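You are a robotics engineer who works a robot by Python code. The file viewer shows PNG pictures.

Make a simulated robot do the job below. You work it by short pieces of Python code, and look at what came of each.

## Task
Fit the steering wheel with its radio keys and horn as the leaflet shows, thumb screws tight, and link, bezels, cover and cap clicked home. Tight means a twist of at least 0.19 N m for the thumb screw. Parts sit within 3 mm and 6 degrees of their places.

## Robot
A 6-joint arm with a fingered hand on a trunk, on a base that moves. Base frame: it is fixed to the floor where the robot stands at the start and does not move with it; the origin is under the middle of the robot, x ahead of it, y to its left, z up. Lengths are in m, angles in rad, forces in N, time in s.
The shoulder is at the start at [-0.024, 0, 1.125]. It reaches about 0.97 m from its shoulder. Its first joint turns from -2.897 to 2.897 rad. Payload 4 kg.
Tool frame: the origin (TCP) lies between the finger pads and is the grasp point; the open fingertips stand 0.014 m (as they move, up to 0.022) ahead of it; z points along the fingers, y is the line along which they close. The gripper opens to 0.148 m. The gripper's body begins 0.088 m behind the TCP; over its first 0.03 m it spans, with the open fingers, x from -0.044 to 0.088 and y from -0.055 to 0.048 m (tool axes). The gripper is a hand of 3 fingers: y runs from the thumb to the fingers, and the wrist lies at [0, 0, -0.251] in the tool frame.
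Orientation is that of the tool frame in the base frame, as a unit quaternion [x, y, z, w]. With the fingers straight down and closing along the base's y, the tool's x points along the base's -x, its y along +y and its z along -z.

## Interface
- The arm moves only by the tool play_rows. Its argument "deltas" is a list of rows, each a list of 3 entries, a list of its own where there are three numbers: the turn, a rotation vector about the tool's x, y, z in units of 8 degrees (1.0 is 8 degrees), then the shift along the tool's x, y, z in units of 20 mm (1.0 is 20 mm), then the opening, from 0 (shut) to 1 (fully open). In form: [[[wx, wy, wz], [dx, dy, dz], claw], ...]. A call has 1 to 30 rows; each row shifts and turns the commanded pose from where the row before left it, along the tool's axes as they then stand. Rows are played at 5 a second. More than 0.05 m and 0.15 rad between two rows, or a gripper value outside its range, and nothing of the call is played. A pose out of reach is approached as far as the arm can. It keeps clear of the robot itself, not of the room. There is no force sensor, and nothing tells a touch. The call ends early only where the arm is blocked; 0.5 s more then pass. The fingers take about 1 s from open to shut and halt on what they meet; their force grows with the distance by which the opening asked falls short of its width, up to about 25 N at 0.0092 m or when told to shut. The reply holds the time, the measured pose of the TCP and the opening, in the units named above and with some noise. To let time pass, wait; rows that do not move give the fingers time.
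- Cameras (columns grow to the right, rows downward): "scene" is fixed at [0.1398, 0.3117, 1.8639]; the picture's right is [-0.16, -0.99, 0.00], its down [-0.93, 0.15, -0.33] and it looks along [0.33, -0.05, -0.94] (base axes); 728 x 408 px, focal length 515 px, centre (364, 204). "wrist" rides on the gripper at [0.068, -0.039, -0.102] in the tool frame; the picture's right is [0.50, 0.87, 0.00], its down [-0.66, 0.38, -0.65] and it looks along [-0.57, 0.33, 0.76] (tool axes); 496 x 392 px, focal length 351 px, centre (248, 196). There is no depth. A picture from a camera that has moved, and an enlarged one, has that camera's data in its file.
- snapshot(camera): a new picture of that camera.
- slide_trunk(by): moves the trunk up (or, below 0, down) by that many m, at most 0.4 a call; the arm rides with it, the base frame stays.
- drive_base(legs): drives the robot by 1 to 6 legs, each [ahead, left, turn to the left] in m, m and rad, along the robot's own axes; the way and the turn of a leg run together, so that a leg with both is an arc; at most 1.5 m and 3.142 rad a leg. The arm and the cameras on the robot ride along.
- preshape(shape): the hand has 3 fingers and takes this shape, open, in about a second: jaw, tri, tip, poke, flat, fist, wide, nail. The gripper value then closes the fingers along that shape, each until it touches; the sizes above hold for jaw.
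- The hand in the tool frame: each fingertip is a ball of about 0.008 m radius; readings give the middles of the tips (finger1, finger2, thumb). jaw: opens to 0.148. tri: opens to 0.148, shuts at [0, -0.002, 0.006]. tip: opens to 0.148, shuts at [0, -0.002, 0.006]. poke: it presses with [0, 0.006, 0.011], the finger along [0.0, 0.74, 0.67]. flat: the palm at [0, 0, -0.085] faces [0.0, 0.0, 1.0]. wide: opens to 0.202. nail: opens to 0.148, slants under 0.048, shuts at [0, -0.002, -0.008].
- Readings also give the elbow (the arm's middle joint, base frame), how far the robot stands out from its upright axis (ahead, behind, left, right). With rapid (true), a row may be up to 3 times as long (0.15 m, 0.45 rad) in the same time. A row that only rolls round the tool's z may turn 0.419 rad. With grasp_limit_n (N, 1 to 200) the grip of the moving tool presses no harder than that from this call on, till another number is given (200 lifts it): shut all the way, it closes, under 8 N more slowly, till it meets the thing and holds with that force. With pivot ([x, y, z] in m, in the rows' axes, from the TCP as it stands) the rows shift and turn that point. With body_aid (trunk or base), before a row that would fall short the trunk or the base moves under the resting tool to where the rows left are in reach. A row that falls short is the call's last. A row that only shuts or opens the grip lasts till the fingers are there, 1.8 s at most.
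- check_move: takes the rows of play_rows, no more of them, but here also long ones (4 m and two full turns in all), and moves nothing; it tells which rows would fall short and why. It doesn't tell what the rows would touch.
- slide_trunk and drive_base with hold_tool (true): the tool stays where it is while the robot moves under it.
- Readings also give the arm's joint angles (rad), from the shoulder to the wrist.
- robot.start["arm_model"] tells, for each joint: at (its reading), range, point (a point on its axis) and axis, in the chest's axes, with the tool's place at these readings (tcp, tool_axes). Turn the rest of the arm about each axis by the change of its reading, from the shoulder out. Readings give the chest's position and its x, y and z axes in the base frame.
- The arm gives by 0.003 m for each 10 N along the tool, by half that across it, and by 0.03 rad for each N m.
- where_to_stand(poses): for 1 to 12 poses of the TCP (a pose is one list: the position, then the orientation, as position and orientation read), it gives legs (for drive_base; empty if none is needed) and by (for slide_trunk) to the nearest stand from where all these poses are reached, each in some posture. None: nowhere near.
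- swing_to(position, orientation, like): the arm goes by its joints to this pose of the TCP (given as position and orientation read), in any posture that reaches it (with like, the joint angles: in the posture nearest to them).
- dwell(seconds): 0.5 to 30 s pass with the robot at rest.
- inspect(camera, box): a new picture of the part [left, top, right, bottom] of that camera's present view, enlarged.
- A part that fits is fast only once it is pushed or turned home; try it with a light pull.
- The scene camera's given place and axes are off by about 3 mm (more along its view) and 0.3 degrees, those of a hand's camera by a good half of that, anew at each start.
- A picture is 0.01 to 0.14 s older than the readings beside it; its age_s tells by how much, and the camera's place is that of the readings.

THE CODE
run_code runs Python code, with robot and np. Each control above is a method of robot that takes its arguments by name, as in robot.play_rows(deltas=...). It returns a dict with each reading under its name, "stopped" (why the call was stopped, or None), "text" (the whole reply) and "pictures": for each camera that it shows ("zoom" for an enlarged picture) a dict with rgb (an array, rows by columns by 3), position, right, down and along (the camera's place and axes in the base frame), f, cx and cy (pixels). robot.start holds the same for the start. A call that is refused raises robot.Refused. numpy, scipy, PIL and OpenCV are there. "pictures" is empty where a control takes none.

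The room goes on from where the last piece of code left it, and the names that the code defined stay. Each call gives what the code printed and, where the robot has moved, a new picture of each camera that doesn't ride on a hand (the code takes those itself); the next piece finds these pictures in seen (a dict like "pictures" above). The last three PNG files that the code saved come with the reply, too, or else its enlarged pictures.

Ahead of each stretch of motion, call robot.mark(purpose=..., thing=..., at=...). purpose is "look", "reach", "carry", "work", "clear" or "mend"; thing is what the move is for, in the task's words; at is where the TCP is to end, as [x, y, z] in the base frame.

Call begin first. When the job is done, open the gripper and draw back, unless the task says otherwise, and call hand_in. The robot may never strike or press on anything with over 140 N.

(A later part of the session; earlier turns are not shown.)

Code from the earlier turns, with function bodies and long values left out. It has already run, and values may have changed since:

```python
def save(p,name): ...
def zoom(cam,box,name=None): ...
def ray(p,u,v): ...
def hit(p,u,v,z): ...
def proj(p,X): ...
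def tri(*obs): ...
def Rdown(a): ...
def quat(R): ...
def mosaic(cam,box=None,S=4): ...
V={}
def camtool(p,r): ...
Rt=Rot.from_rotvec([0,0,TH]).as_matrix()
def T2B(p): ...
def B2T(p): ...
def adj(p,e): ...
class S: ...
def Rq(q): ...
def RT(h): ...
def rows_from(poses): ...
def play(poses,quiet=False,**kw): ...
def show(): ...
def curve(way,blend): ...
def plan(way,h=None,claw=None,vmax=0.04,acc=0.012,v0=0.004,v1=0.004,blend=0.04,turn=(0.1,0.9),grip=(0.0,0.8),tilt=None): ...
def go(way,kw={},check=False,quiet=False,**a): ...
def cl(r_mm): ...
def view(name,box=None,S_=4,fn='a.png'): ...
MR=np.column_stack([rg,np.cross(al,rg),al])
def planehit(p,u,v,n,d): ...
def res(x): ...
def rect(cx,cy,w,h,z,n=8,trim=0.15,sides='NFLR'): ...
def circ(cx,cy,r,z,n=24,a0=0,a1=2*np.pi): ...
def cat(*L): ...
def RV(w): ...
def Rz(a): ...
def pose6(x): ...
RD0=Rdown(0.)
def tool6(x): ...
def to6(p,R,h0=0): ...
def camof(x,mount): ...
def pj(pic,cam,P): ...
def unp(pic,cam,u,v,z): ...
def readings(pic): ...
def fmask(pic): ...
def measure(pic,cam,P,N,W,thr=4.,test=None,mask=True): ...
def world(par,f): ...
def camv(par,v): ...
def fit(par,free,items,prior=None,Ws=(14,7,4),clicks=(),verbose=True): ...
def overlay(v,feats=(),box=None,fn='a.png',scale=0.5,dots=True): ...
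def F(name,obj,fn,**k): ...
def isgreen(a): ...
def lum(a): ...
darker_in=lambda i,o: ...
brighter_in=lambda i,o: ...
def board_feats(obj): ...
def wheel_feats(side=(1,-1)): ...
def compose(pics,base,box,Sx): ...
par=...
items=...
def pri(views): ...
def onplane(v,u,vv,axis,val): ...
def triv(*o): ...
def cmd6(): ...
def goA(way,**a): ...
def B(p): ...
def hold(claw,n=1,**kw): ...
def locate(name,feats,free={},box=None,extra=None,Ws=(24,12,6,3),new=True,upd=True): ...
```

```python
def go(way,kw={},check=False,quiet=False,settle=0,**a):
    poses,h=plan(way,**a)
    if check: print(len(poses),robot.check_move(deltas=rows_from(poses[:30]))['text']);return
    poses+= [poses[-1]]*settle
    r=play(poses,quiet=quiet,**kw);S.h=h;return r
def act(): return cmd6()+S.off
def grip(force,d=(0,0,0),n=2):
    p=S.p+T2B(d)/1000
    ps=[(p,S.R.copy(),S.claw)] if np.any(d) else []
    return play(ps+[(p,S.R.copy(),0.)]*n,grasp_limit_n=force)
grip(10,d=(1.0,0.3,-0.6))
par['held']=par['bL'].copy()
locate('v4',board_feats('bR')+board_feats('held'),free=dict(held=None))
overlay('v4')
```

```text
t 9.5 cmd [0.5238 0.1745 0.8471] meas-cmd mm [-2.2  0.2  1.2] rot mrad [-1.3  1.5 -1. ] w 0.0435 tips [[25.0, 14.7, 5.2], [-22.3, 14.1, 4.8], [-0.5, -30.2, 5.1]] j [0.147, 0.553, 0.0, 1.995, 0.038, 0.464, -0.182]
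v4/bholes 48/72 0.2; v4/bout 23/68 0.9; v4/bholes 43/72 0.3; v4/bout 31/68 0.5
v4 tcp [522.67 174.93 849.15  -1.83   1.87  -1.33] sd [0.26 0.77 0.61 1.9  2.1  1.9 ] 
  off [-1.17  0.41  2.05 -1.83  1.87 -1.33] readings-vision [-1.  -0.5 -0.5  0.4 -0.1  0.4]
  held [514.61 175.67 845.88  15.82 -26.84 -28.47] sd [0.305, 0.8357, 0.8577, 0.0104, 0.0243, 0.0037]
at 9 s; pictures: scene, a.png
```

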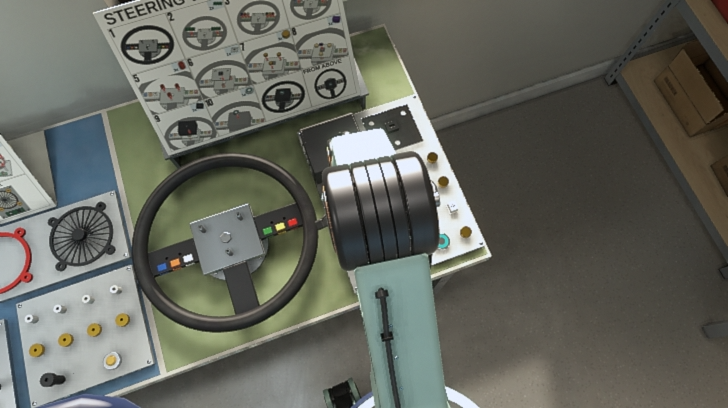

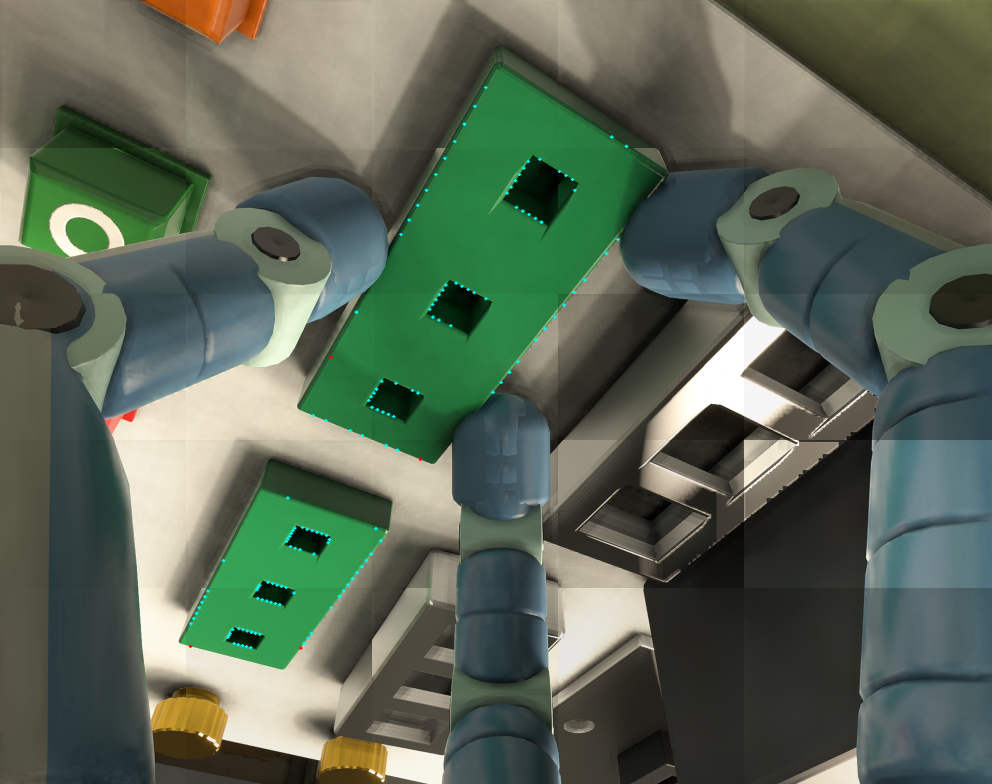

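```python
robot.mark(purpose='carry',thing='first key board to the right spoke',at=B([551.2,332,890]))
a=act()
goA([[a[0],a[1],872]],vmax=0.008,v1=0.008)
p=robot.snapshot(camera='wrist')['pictures']['wrist'];save(p,'a.png')
```

```text
t 10.6 cmd [0.5238 0.1745 0.8699] meas-cmd mm [-1.1  2.5  0.8] rot mrad [ 0.3  2.8 -1. ] w 0.0402 tips [[19.9, 14.0, 4.0], [-16.9, 11.6, 3.2], [-0.5, -30.2, 5.1]] j [0.145, 0.503, 0.0, 1.997, 0.038, 0.511, -0.18]
at 11 s; pictures: scene, a.png
```

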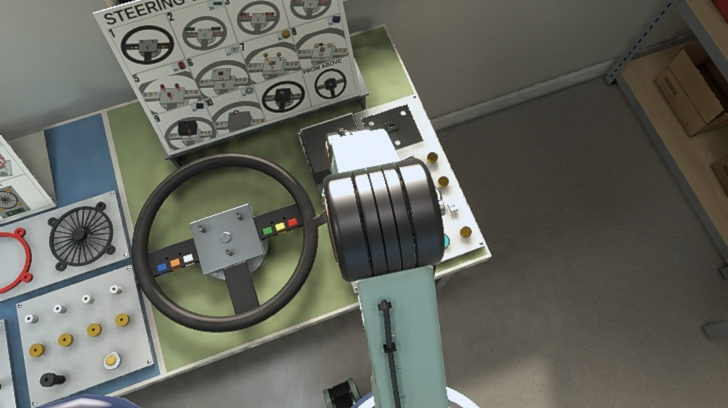

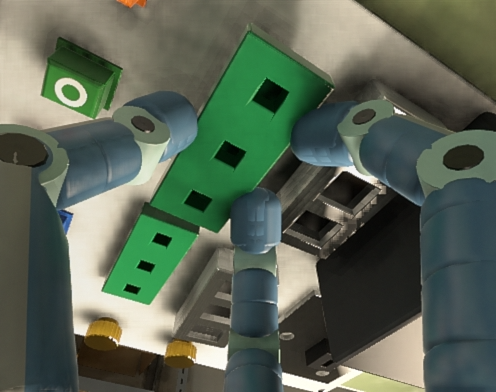

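```python
def rel(obj,v):
    p,R=pose6(par[v]);q,Q=pose6(par[obj]);return R.T@(q-p),R.T@Q
def setrel(obj,x,rl):
    p,R=pose6(x);par[obj]=to6(p+R@rl[0],R@rl[1]@RD0,0)
S.rel=rel('held','v4'); setrel('held',act(),S.rel)
locate('v5',board_feats('bR')+board_feats('held'),free=dict(held=None),Ws=(40,24,12,6,3))
print(rel('held','v5')[0],S.rel[0])
overlay('v5',box=[400,40,1600,1300],scale=0.8)
```

```text
v5/bholes 52/72 0.1; v5/bout 26/68 1.4; v5/bholes 37/72 0.1; v5/bout 22/68 0.7
v5 tcp [522.37 176.12 870.3    0.15   1.84  -2.63] sd [0.25 0.73 0.69 2.   2.1  1.9 ] 
  off [-1.47  1.61  0.35  0.15  1.84 -2.63] readings-vision [ 0.2  0.2  0.1  0.1 -0.   0.6]
  held [514.15 177.55 868.43  27.38 -24.88 -23.19] sd [0.3084, 0.8205, 0.9572, 0.0095, 0.0225, 0.0037]
[-8.2188  1.4073 -1.8797] [-8.0571  0.7358 -3.2781]
at 11 s; pictures: a.png
```

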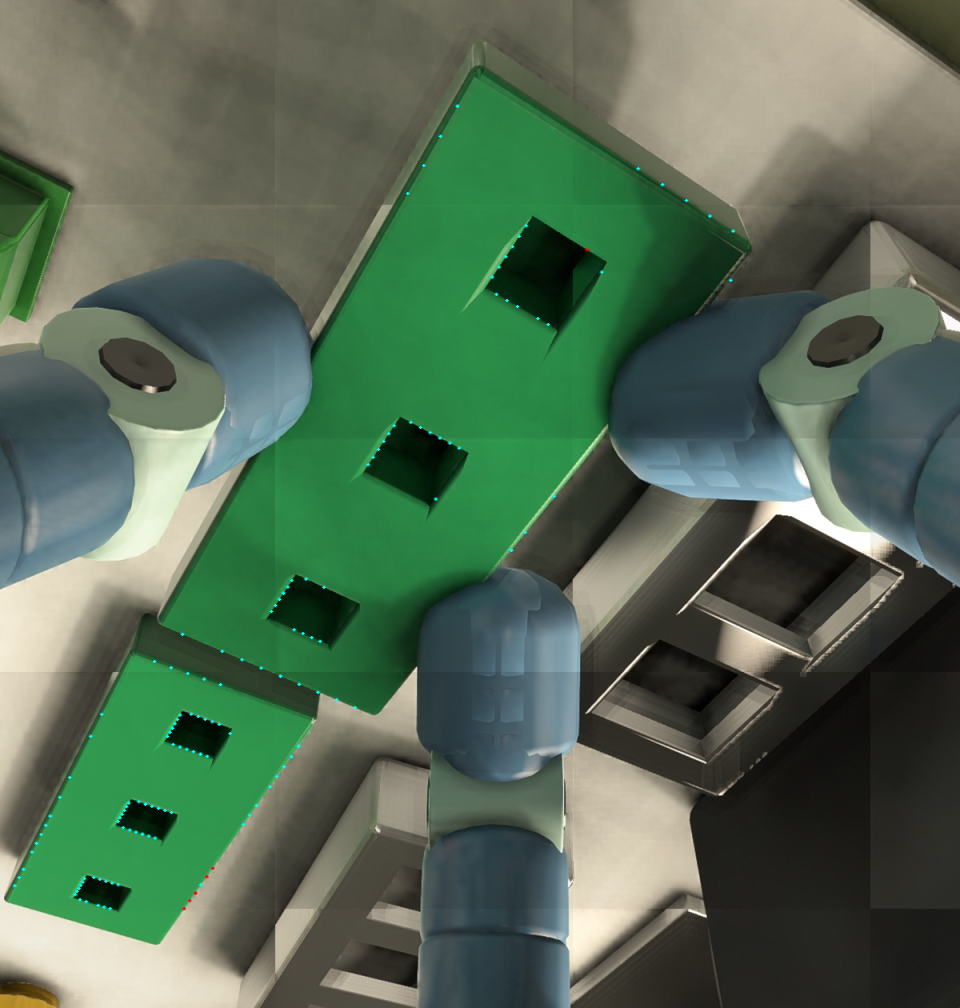

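```python
S.rel=rel('held','v5');S.off=np.array([-1,0.8,1.3,0,0.001,-0.002])
a=act()
goA([[a[0],a[1],950],[551.5,331,950],[551.5,331,918]],h=0.02,vmax=0.035,settle=2,blend=0.035)
setrel('held',act(),S.rel)
locate('v6',wheel_feats((-1,))+board_feats('held'),free=dict(held=None),Ws=(40,24,12,6,3))
print(rel('held','v6')[0])
overlay('v6',scale=0.7)
```

```text
t 13.0 cmd [0.5525 0.3302 0.9167] meas-cmd mm [-1.2  0.2  0.1] rot mrad [-1.5 -1.3  4.6] w 0.0403 tips [[20.8, 13.3, 3.6], [-16.9, 11.6, 3.2], [-0.5, -30.2, 5.1]] j [-0.19, 0.459, 0.0, 1.881, -0.044, 0.67, 0.195]
v6/marks-1 20/72 0.3; v6/bholes 55/72 0.3; v6/bout 31/68 0.3
v6 tcp [550.72 331.4  917.86  -1.87  -0.86  24.95] sd [0.14 0.23 0.64 2.1  2.1  2.  ] 
  off [-1.78  1.2   1.16 -1.87 -0.86  4.95] readings-vision [ 0.  -1.1 -0.9  0.  -0.  -0.3]
  held [542.2  332.22 914.87  31.12 -27.94  14.  ] sd [0.1952, 0.3486, 0.8144, 0.0079, 0.0203, 0.0034]
[-8.5007  1.042  -2.9733]
at 13 s; pictures: scene, a.png
```

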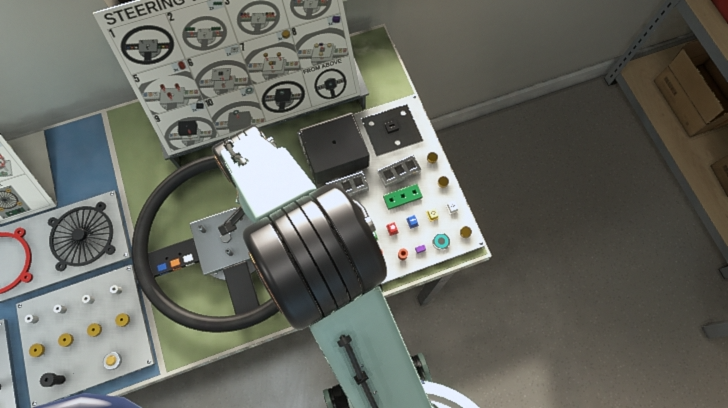

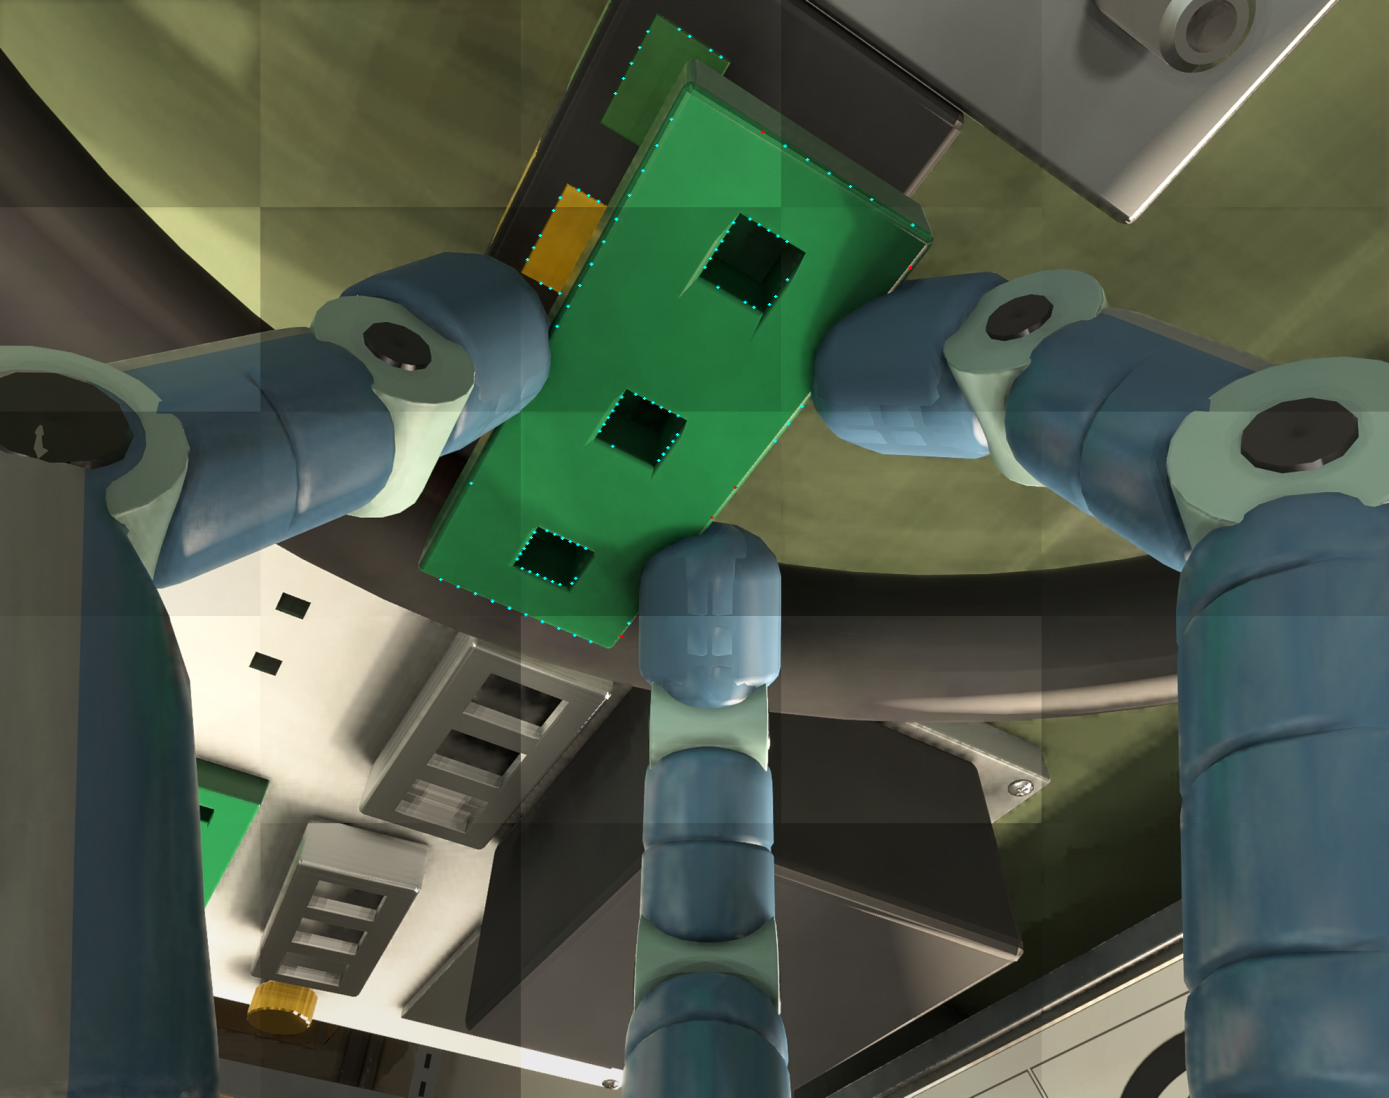

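```python
def wp(x,y,z):
    p,R=pose6(par['wheel']);return p+R@np.array([x,y,z],float)
def tcp_for(pos,yaw=None,rl=None):
    rl=rl or S.rel
    if yaw is None: yaw=par['wheel'][5]
    R=Rz(yaw)@rl[1].T;return to6(np.array(pos,float)-R@rl[0],R@RD0,S.h)
def goX(x,via=(),**a):
    c=np.array(x,float)-S.off
    return go([(np.array(w,float)-S.off[:3])/1000 for w in via]+[c[:3]/1000],h=c[5],tilt=[c[3],c[4],0],**a)
def tiltpri(v,obj='held',s=0.025):
    return lambda p:[(p[obj][3:5]-p[v][3:5])/s]
locate('v6',wheel_feats((-1,))+board_feats('held'),free=dict(held=None),extra=tiltpri('v6'),new=False,Ws=(12,6,3))
S.rel=rel('held','v6')
x=tcp_for(wp(0,-107,10+11));print(x)
goX(x,vmax=0.012,v1=0.003,settle=2,turn=(0,0.8))
setrel('held',act(),S.rel)
locate('v7',wheel_feats((-1,))+board_feats('held'),free=dict(held=None),extra=tiltpri('v7',s=0.04),Ws=(16,8,4,3))
print(rel('held','v7')[0],wp(0,-107,10))
overlay('v7',box=[400,0,1700,1100],scale=0.8)
```

```text
v6/marks-1 19/72 0.2; v6/bholes 55/72 0.2; v6/bout 31/68 0.8
v6 tcp [550.72 331.4  917.86  -1.87  -0.86  24.92] sd [0.14 0.23 0.65 2.1  2.1  2.  ] 
  off [-1.78  1.2   1.16 -1.87 -0.86  4.92] readings-vision [ 0.  -1.1 -0.9  0.  -0.  -0.2]
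  held [542.34 331.9  914.23  21.89 -10.19  12.01] sd [0.2036, 0.3665, 0.8448, 0.0087, 0.0168, 0.0037]
[551.6054 331.4646 900.0431  -0.0236   0.0096   0.0116]
t 13.9 cmd [0.5534 0.3303 0.8989] meas-cmd mm [-2.5  1.   0.7] rot mrad [ 3.8 -4.6  2.3] w 0.0404 tips [[20.8, 13.3, 3.6], [-16.9, 11.6, 3.2], [-0.5, -30.2, 5.1]] j [-0.197, 0.499, 0.0, 1.874, -0.072, 0.648, 0.241]
v7/marks-1 12/72 0.2; v7/bholes 52/72 0.4; v7/bout 26/68 0.3
v7 tcp [551.04 331.02 900.29 -17.92   4.94   7.85] sd [0.12 0.24 0.53 2.1  2.1  2.1 ] 
  off [-2.35  0.76  1.4   3.85 -5.57  1.21] readings-vision [ 0.2 -0.1 -0.6 -0.  -0.  -0.1]
  held [542.49 331.96 897.31  12.32 -14.78  -1.15] sd [0.1877, 0.3815, 0.7601, 0.0087, 0.0192, 0.0035]
[-8.524   1.0606 -3.0088] [543.1955 332.0039 885.4904]
at 14 s; pictures: scene, a.png
```

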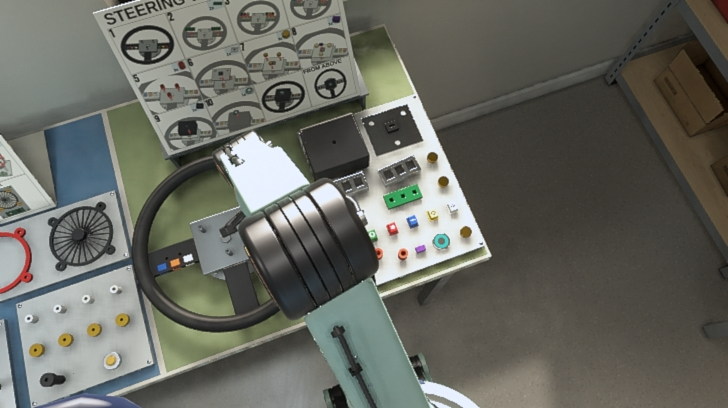

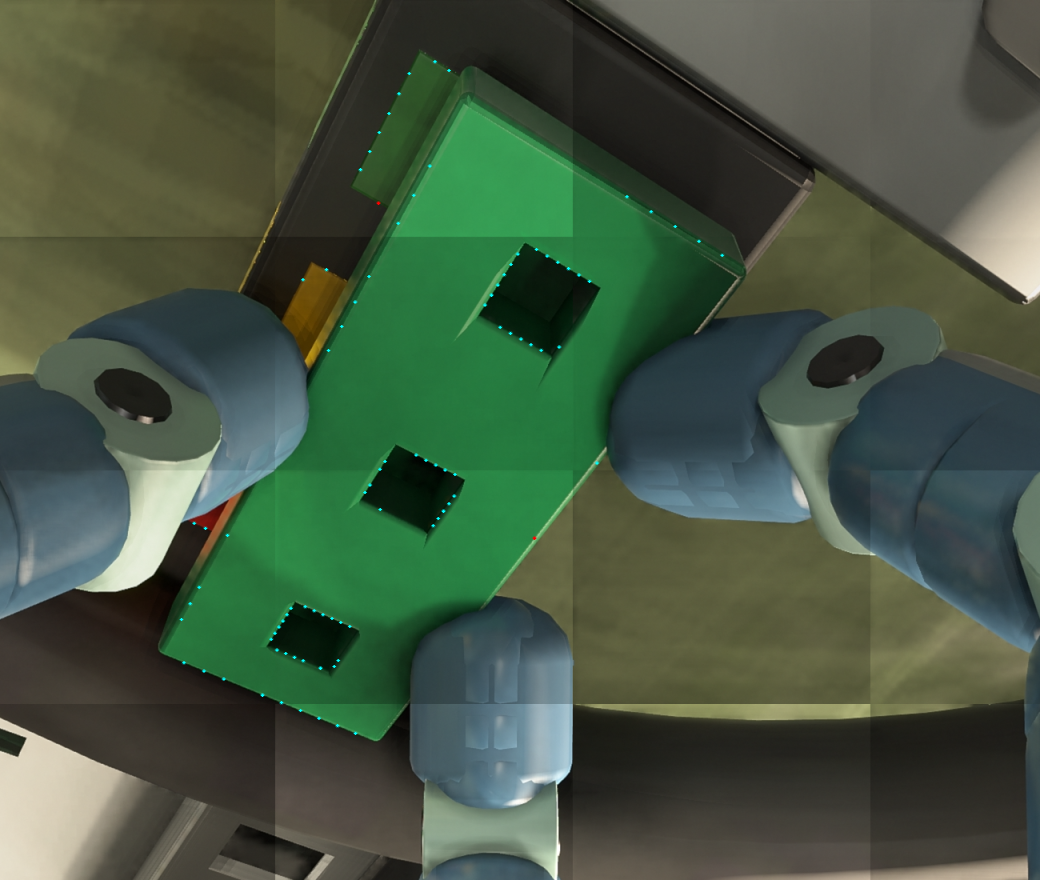

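```python
def shift(d,step=3.,settle=2,claw=None,**kw):
    """d: list of successive shifts in mm, table frame"""
    ps=[];p=S.p.copy()
    for dd in np.atleast_2d(np.array(d,float)):
        n=max(1,int(np.ceil(np.linalg.norm(dd)/step)))
        for i in range(n): p=p+T2B(dd)/1000/n;ps.append((p,S.R.copy(),S.claw if claw is None else claw))
    return play(ps+[ps[-1]]*settle,**kw)
S.rel=rel('held','v7')
shift([[0.5,-0.1,-2],[0,0,-11]],step=2.5)
setrel('held',act(),S.rel)
locate('v8',wheel_feats((-1,))+board_feats('held'),free=dict(held=None),extra=tiltpri('v8',s=0.05),Ws=(24,12,6,3),upd=False)
print(rel('held','v8')[0],wp(0,-107,10))
overlay('v8',box=[400,0,1700,1100],scale=0.8)
```

```text
t 15.6 cmd [0.5539 0.3302 0.8859] meas-cmd mm [0.4 1.1 5.9] rot mrad [ 3.8 -4.6  2.3] w 0.0421 tips [[21.0, 12.1, 3.6], [-16.9, 11.3, 3.8], [-0.1, -30.8, 5.0]] j [-0.194, 0.518, 0.0, 1.864, -0.07, 0.639, 0.237]
v8/marks-1 4/72 0.3; v8/holes-1 2/32 0.5; v8/bholes 48/72 0.2; v8/bout 29/68 0.4
v8 tcp [549.86 330.83 890.89 -17.42   5.01   8.04] sd [0.43 0.29 0.95 2.1  2.1  2.1 ] 
  off [-4.03  0.66  5.    4.35 -5.5   1.4 ] readings-vision [ 4.2 -0.7  2.1 -0.  -0.1 -0. ]
  held [541.06 331.79 890.62  12.03  -0.02   0.16] sd [0.4567, 0.4092, 1.083, 0.0083, 0.0204, 0.0036]
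[-8.7852  1.0434 -0.3004] [543.1955 332.0039 885.4904]
at 16 s; pictures: scene, a.png
```

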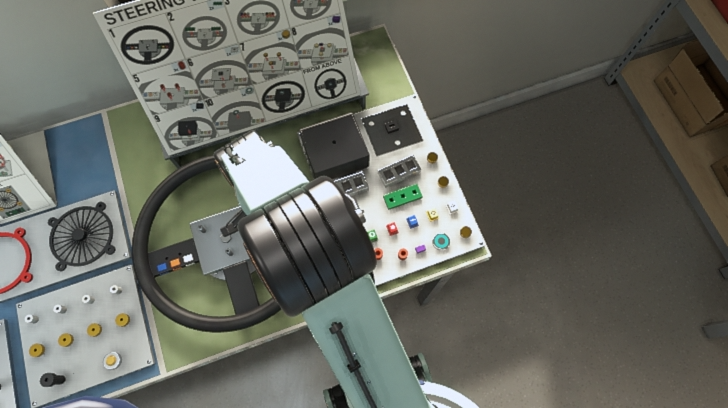

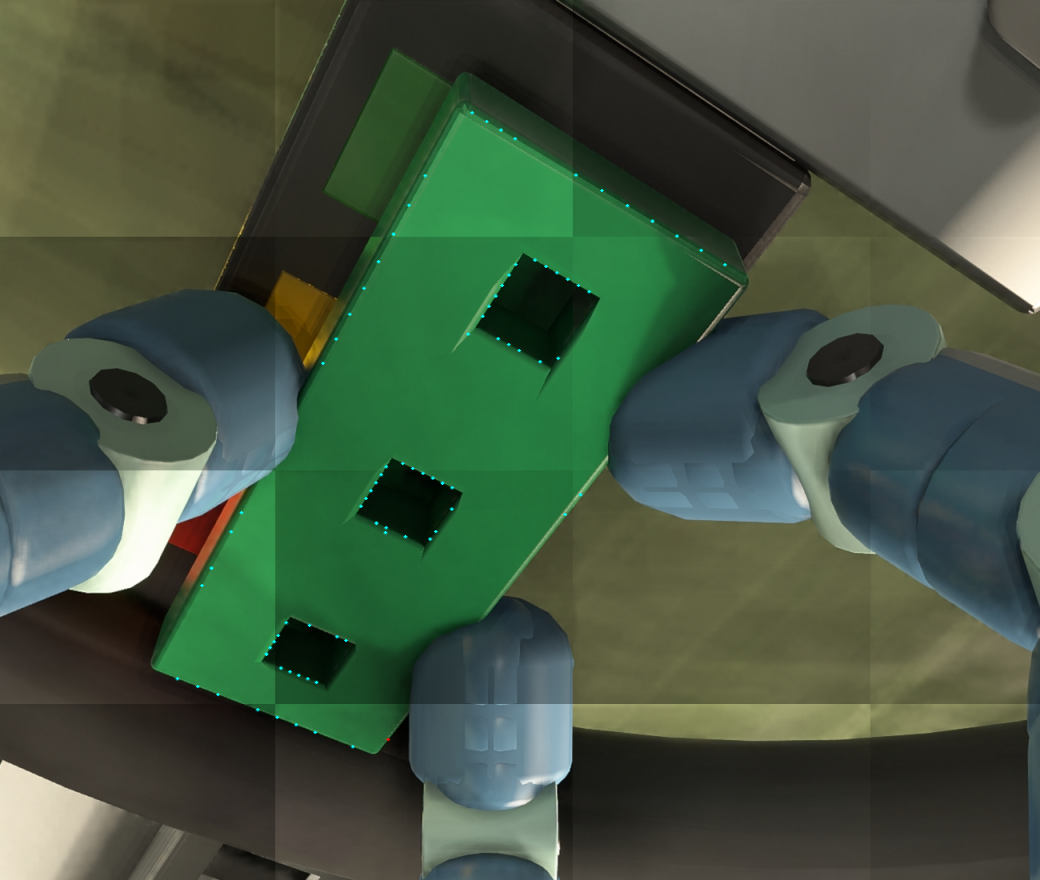

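```python
for u,v in [(293,605),(265,664)]: print('tray hole',unp(V['v6'],camv(par,'v6'),u/.7,v/.7,835))
off0=S.off.copy(); S.off=off0+[3,0,5,0,0,0]; setrel('held',act(),rel('held','v8'))
locate('v8',wheel_feats((-1,))+board_feats('held'),free=dict(held=None),extra=tiltpri('v8',s=0.05),Ws=(24,12,6,3),upd=False,new=False)
S.off=off0
print(rel('held','v8')[0],wp(0,-107,10))
overlay('v8',wheel_feats((-1,)),box=[400,0,1700,1100],scale=0.8)
overlay('v6',box=[340,800,520,1000],scale=4,fn='b.png',dots=False)
```

```text
tray hole [515.0221 188.4399 835.    ]
tray hole [515.0091 161.8974 835.    ]
v8/marks-1 13/72 0.1; v8/bholes 53/72 0.3; v8/bout 25/68 0.2
v8 tcp [553.9  330.13 893.28 -17.42   4.96   7.99] sd [0.12 0.31 0.59 2.1  2.1  2.1 ] 
  off [ 0.02 -0.03  7.4   4.35 -5.55  1.35] readings-vision [ 0.2 -0.  -0.3 -0.  -0.   0. ]
  held [545.1  331.1  893.02  11.44   0.76  -0.18] sd [0.1829, 0.4265, 0.7906, 0.0083, 0.0191, 0.0036]
[-8.7921  1.0464 -0.2952] [543.1955 332.0039 885.4904]
at 16 s; pictures: a.png, b.png
```

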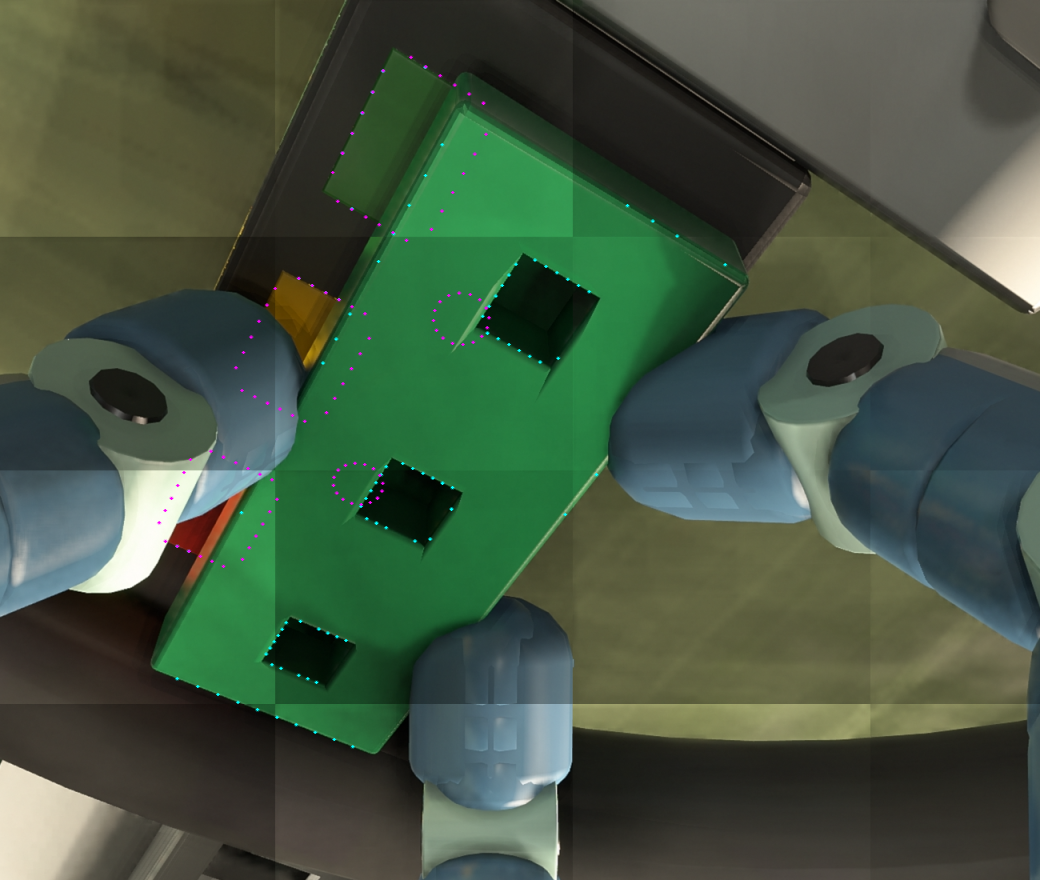

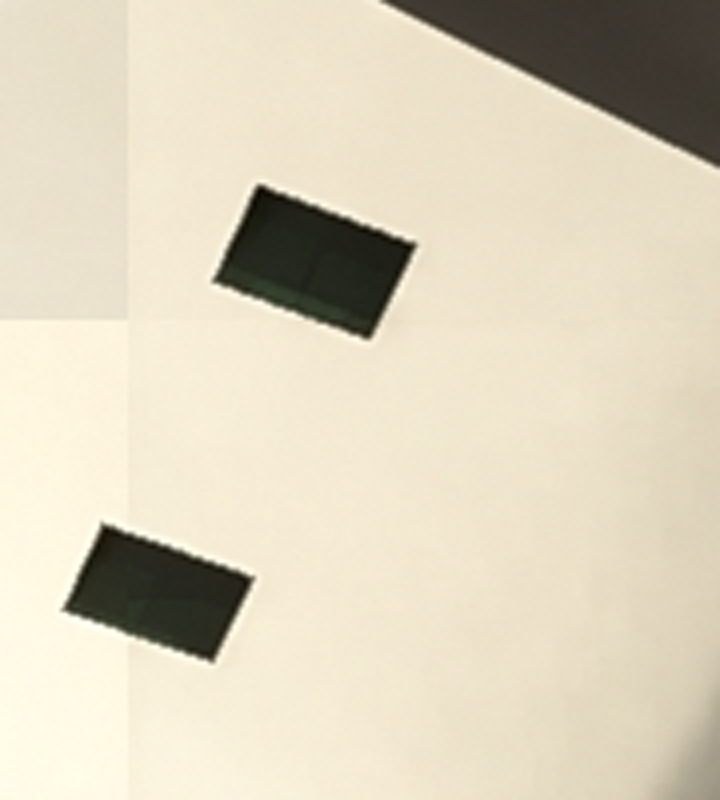

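```python
robot.mark(purpose='mend',thing='first key board: pins onto their holes',at=B([552,331,886]))
def rdoff():
    p=robot.snapshot(camera='wrist')['pictures']['wrist'];p['r']=S.last;p['cmd']=(S.p,S.R);a,b=readings(p);return (a+b)/2-cmd6()
def relocate(name,feats,obj='held',ts=0.05,upd=False,Ws=(24,12,6,3),box=None,free=None):
    o=S.off.copy();S.off=rdoff()+S.bias
    if obj: setrel(obj,act(),S.rel)
    locate(name,feats,free=free if free is not None else ({obj:None} if obj else {}),extra=tiltpri(name,obj,ts) if obj else None,Ws=Ws,box=box)
    if not upd: S.off=o
    if obj: S.rel=rel(obj,name);print('  rel',S.rel[0].round(2))
S.bias=np.array([0,0.3,0.5,0,0,0]);S.rel=rel('held','v8')
shift([[0,0,3.5],[-1.2,0.6,0]],step=2)
relocate('v9',wheel_feats((-1,))+board_feats('held'))
overlay('v9',box=[400,0,1700,1100],scale=0.6)
```

```text
t 16.8 cmd [0.5527 0.3308 0.8894] meas-cmd mm [-1.1  1.   0.2] rot mrad [ 1.5  1.3 -0.5] w 0.0417 tips [[20.8, 12.8, 4.3], [-17.0, 11.9, 3.1], [-0.1, -30.8, 5.0]] j [-0.199, 0.522, 0.0, 1.868, -0.075, 0.639, 0.246]
v9/marks-1 12/72 0.3; v9/bholes 48/72 0.3; v9/bout 23/68 0.3
v9 tcp [551.39 331.72 890.21 -20.62  12.67   7.12] sd [0.1  0.26 0.6  2.1  2.1  1.8 ] 
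  off [-1.3   0.96  0.82  1.14  2.16  0.48] readings-vision [ 0.8  0.1 -1.   0.1 -0.  -0.5]
  held [542.68 332.81 888.54  -7.29  -0.57   2.15] sd [0.17, 0.3848, 0.7924, 0.0086, 0.0208, 0.0035]
  rel [-8.68  1.19 -1.75]
at 17 s; pictures: scene, a.png
```

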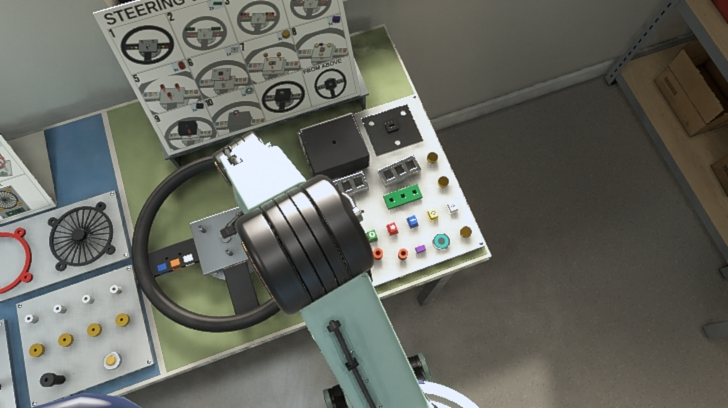

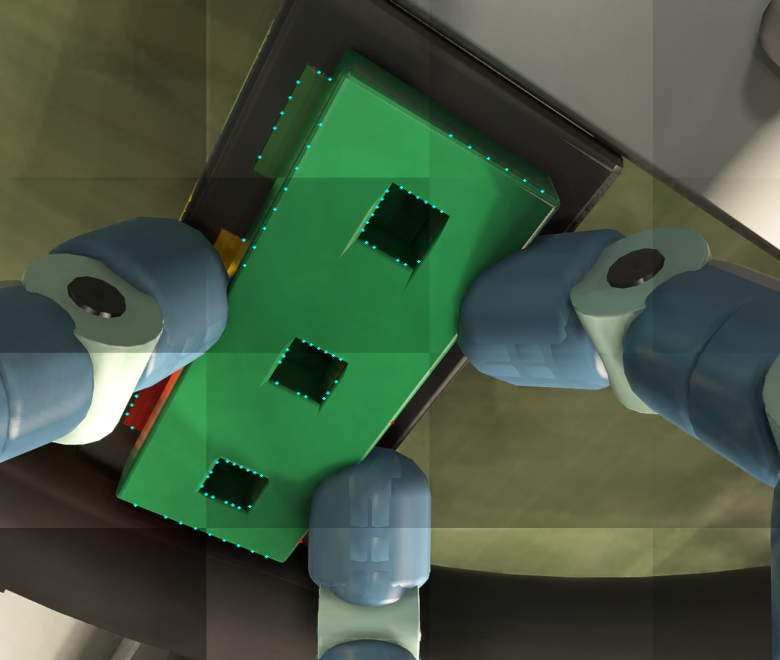

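```python
robot.mark(purpose='work',thing='press first key board home',at=B([551.4,331.7,886]))
shift([[0,0,-5.5]],step=2.5)
relocate('v10',wheel_feats((-1,))+board_feats('held'))
overlay('v10',box=[400,0,1700,1100],scale=0.6)
```

```text
t 17.9 cmd [0.5527 0.3308 0.8839] meas-cmd mm [-1.9  0.7  5.2] rot mrad [ 4.9  6.6 -2.2] w 0.0417 tips [[20.8, 12.8, 4.3], [-17.0, 11.9, 3.1], [-0.1, -30.8, 5.0]] j [-0.195, 0.529, 0.0, 1.862, -0.066, 0.642, 0.236]
v10/marks-1 12/72 0.1; v10/holes-1 2/32 0.4; v10/bholes 54/72 0.2; v10/bout 23/68 0.4
v10 tcp [551.52 328.77 885.91 -17.44  17.28   5.69] sd [0.1  0.2  0.44 2.1  2.1  1.9 ] 
  off [-1.17 -2.    2.02  4.33  6.77 -0.95] readings-vision [-0.5  2.2  2.5 -0.2  0.1 -0.1]
  held [542.91 330.02 884.38   0.75   4.6    3.38] sd [0.1611, 0.3394, 0.6712, 0.0081, 0.0227, 0.0034]
  rel [-8.57  1.32 -1.66]
at 18 s; pictures: scene, a.png
```

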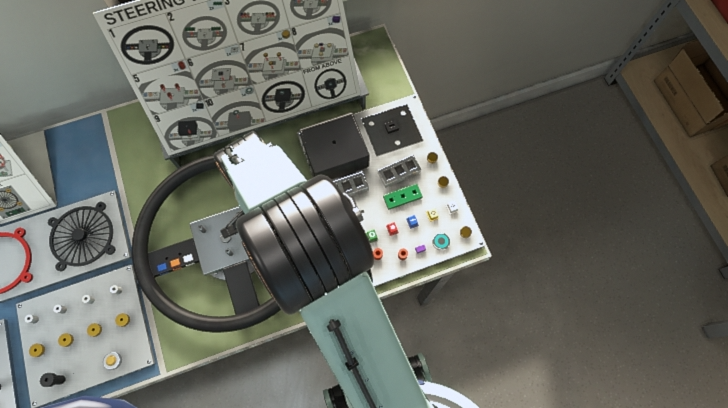

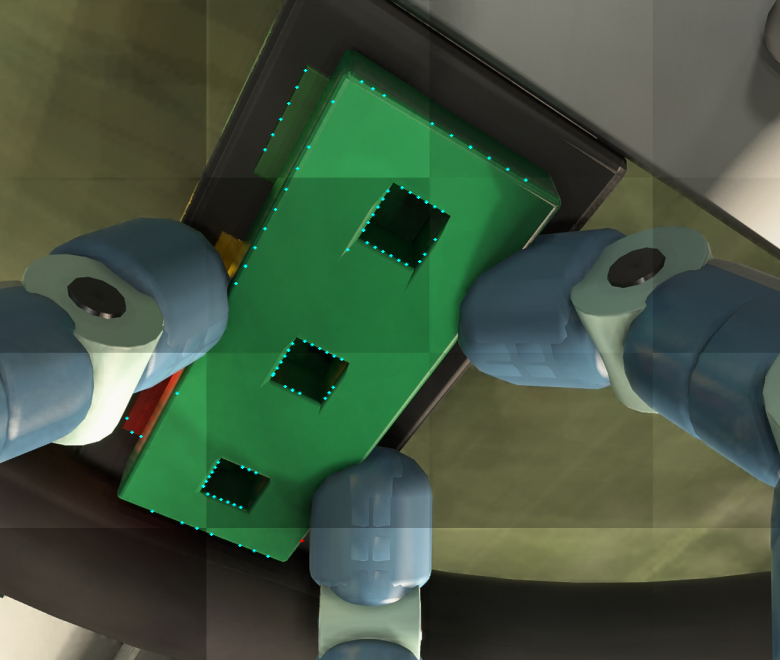

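```python
robot.mark(purpose='clear',thing='first key board',at=B([551.4,331.7,925]))
S.off=np.array([-1.3,0.9,1.0,0,0,0])
play([(S.p+[0,0,0.003],S.R.copy(),cl(30)),(S.p+[0,0,0.004],S.R.copy(),cl(37))],quiet=True)
a=act()
goA([[a[0],a[1],925]],h=0,vmax=0.025,settle=2)
par['BR']=np.r_[wp(0,-107,10),0,0,0]
relocate('v11',wheel_feats((-1,))+board_feats('BR'),obj=None,free=dict(BR=[0,1,2,5]),upd=True)
overlay('v11',wheel_feats((-1,)),box=[400,0,1984,1100],scale=0.7)
```

```text
t 20.7 cmd [0.5527 0.3308 0.924 ] meas-cmd mm [0.1 0.3 2.2] rot mrad [-0.3 -2.8  3.3] w 0.0593 tips [[33.5, 19.0, 5.6], [-32.2, 19.1, 5.4], [0.0, -37.0, 6.1]] j [-0.188, 0.449, 0.0, 1.873, -0.042, 0.689, 0.211]
v11/marks-1 16/72 0.3; v11/bholes 41/72 0.3; v11/bout 46/68 0.6
v11 tcp [551.98 330.45 925.16  -0.78  -1.75   3.29] sd [0.16 0.65 1.39 2.1  2.1  2.  ] 
  off [-0.7  -0.32  1.16 -0.78 -1.75  3.29] readings-vision [ 0.6  0.4  0.4  0.   0.  -0.3]
  BR [542.94 331.82 885.7    0.     0.     6.49] sd [0.1567, 0.6569, 1.4228, 0.0043]
at 21 s; pictures: scene, a.png
```

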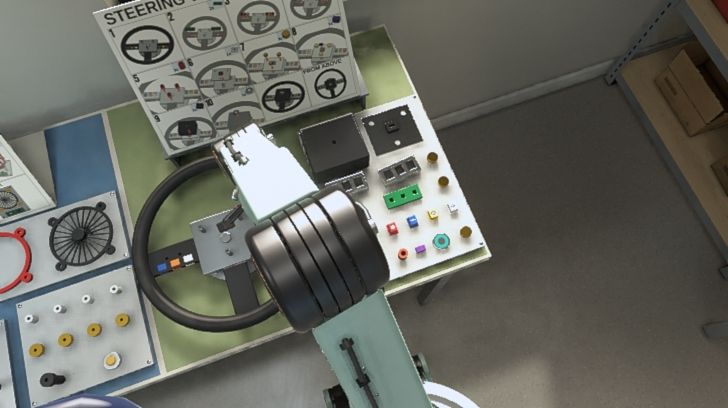

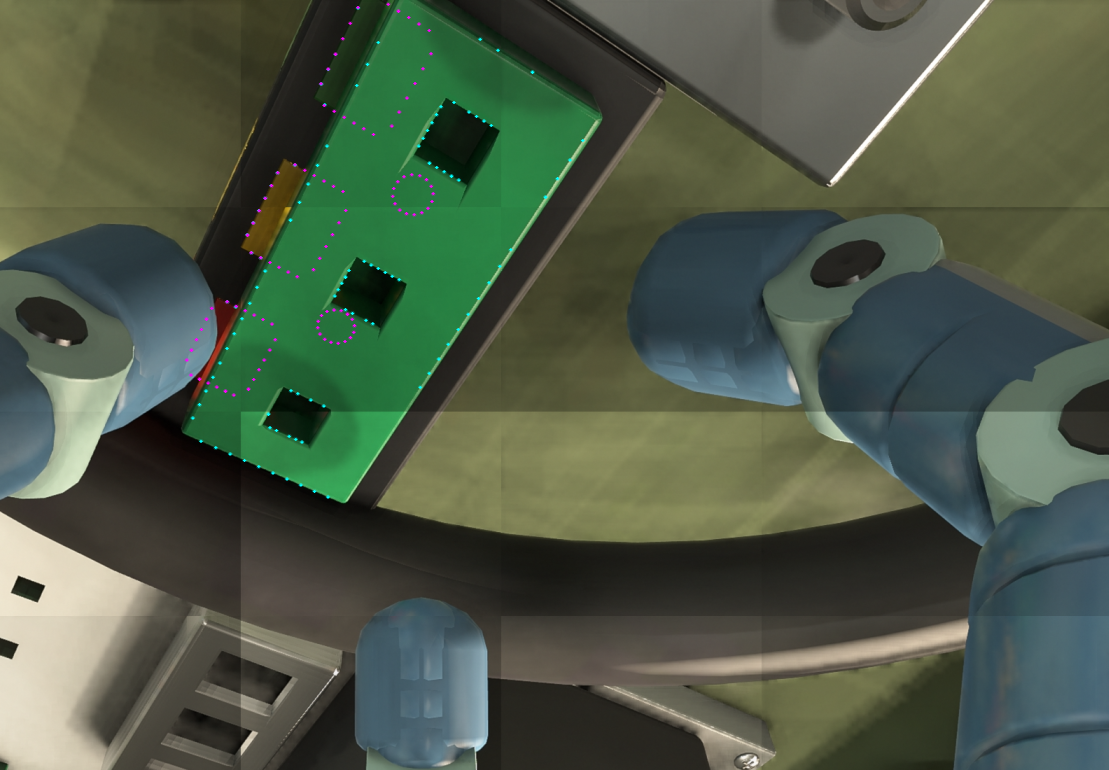

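```python
robot.mark(purpose='reach',thing='second key board',at=B([522.4,71.2,849]))
S.off=np.array([-1.2,0.5,1.7,0,0,0])
goA([[535,230,930],[522.4,71.2,925],[522.4,71.2,849.3]],h=0,claw=cl(38),vmax=0.035,v1=0.002,settle=1)
relocate('v12',board_feats('bR'),obj=None,upd=True)
overlay('v12',scale=0.5)
```

```text
t 23.4 cmd [0.5236 0.0707 0.8476] meas-cmd mm [ 0.4 -1.1  1.3] rot mrad [ 1.3 -1.5  4.6] w 0.0606 tips [[32.6, 17.4, 5.5], [-33.6, 18.7, 6.2], [0.2, -37.3, 6.0]] j [0.365, 0.602, 0.0, 1.892, 0.094, 0.524, -0.452]
v12/bholes 38/72 0.4; v12/bout 28/68 0.7
v12 tcp [523.65  69.49 850.39  -0.22  -2.38   3.08] sd [0.09 0.13 0.29 2.1  2.1  1.8 ] 
  off [ 0.05 -1.21  2.79 -0.22 -2.38  3.08] readings-vision [ 0.9 -1.2 -1.5  0.1  0.   1. ]
at 23 s; pictures: scene, a.png
```

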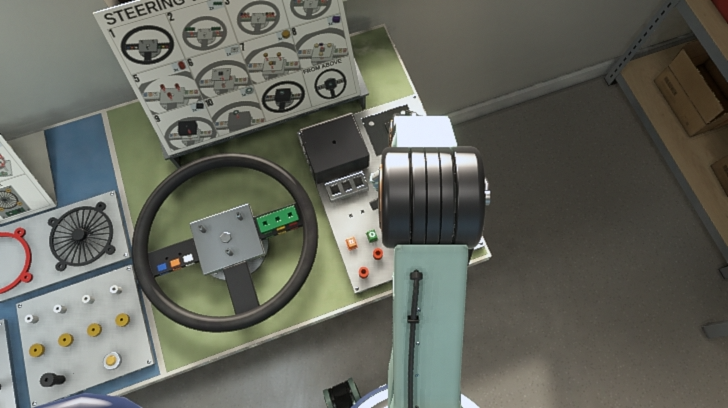

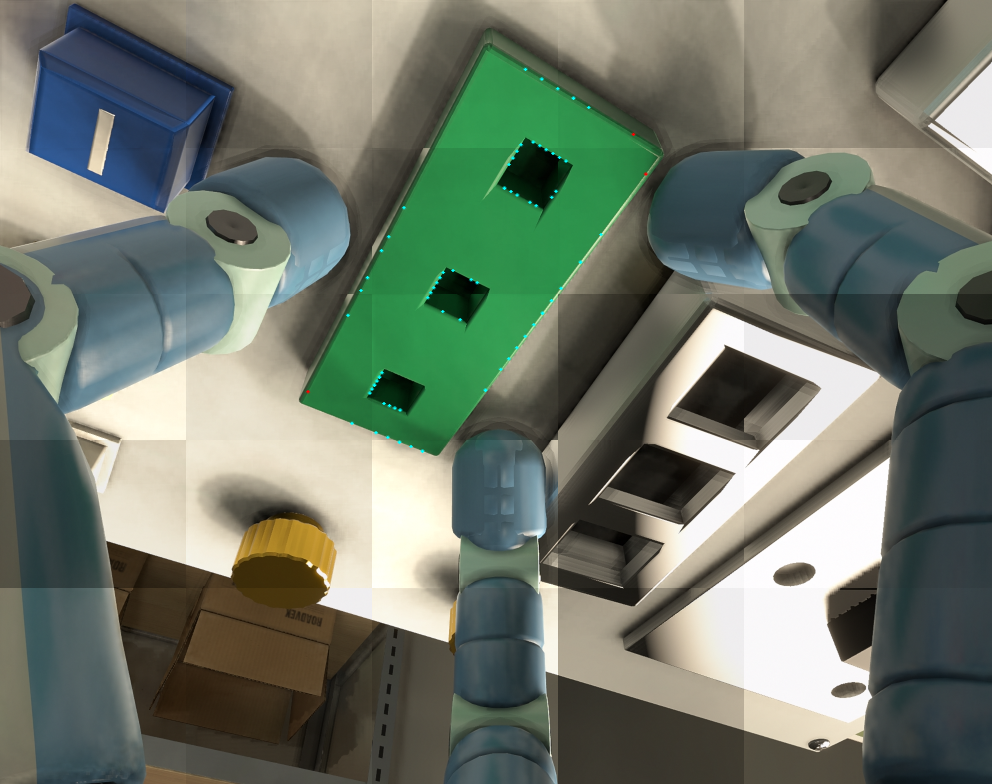

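```python
grip(10,d=(-1.2,1.5,-1.0))
robot.mark(purpose='carry',thing='second key board to the left spoke',at=B([551.6,545,890]))
a=act()
goA([[a[0],a[1],868]],vmax=0.008,v1=0.008)
if S.last['width']>0.034:
    S.off=np.array([-1.2,1.0,1.2,0,0,0])
    goA([[a[0],a[1],950],[551.5,545,950],[551.5,545,908]],h=0.0,vmax=0.04,v0=0.012,settle=2,blend=0.035)
    S.rel=rel('held','v6')
    relocate('v13',wheel_feats((1,))+board_feats('held'),ts=0.025,upd=True,Ws=(40,24,12,6,3))
    print(wp(0,107,10))
    overlay('v13',scale=0.7)
```

```text
t 24.7 cmd [0.5224 0.0722 0.8466] meas-cmd mm [ 0.1 -1.8  2.5] rot mrad [-0.3 -2.8  3.3] w 0.0479 tips [[25.5, 15.3, 4.4], [-26.5, 15.3, 5.7], [-0.6, -31.0, 6.1]] j [0.363, 0.6, 0.0, 1.899, 0.094, 0.517, -0.45]
t 25.8 cmd [0.5224 0.0722 0.8652] meas-cmd mm [ 0.3 -0.8  0.6] rot mrad [-0.  -0.   3.3] w 0.0394 tips [[16.1, 12.0, 4.7], [-17.0, 11.4, 3.8], [0.0, -29.0, 4.7]] j [0.363, 0.562, 0.0, 1.906, 0.087, 0.55, -0.443]
t 29.9 cmd [0.5527 0.544  0.9068] meas-cmd mm [0.  0.1 0.6] rot mrad [-0.  -0.   3.3] w 0.0391 tips [[14.3, 13.5, 3.2], [-15.6, 12.6, 3.2], [-0.8, -28.4, 5.3]] j [-0.572, 0.658, 0.0, 1.557, -0.101, 0.819, 0.632]
v13/marks1 7/72 0.1; v13/bout 11/68 0.3
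v13 tcp [552.88 543.87 907.56  -1.25  -0.33   3.4 ] sd [0.2  0.82 1.96 2.1  2.1  2.1 ] 
  off [ 0.18 -0.13  0.76 -1.25 -0.33  3.4 ] readings-vision [ 0.5 -0.3  0.1 -0.  -0.  -0. ]
  held [547.39 531.3  863.92  -1.97  -0.05 -34.34] sd [0.6078, 1.1351, 2.7406, 0.0207, 0.0248, 0.0138]
  rel [ -5.55 -12.49 -43.65]
[543.4878 546.0037 885.4904]
at 30 s; pictures: scene, a.png
```

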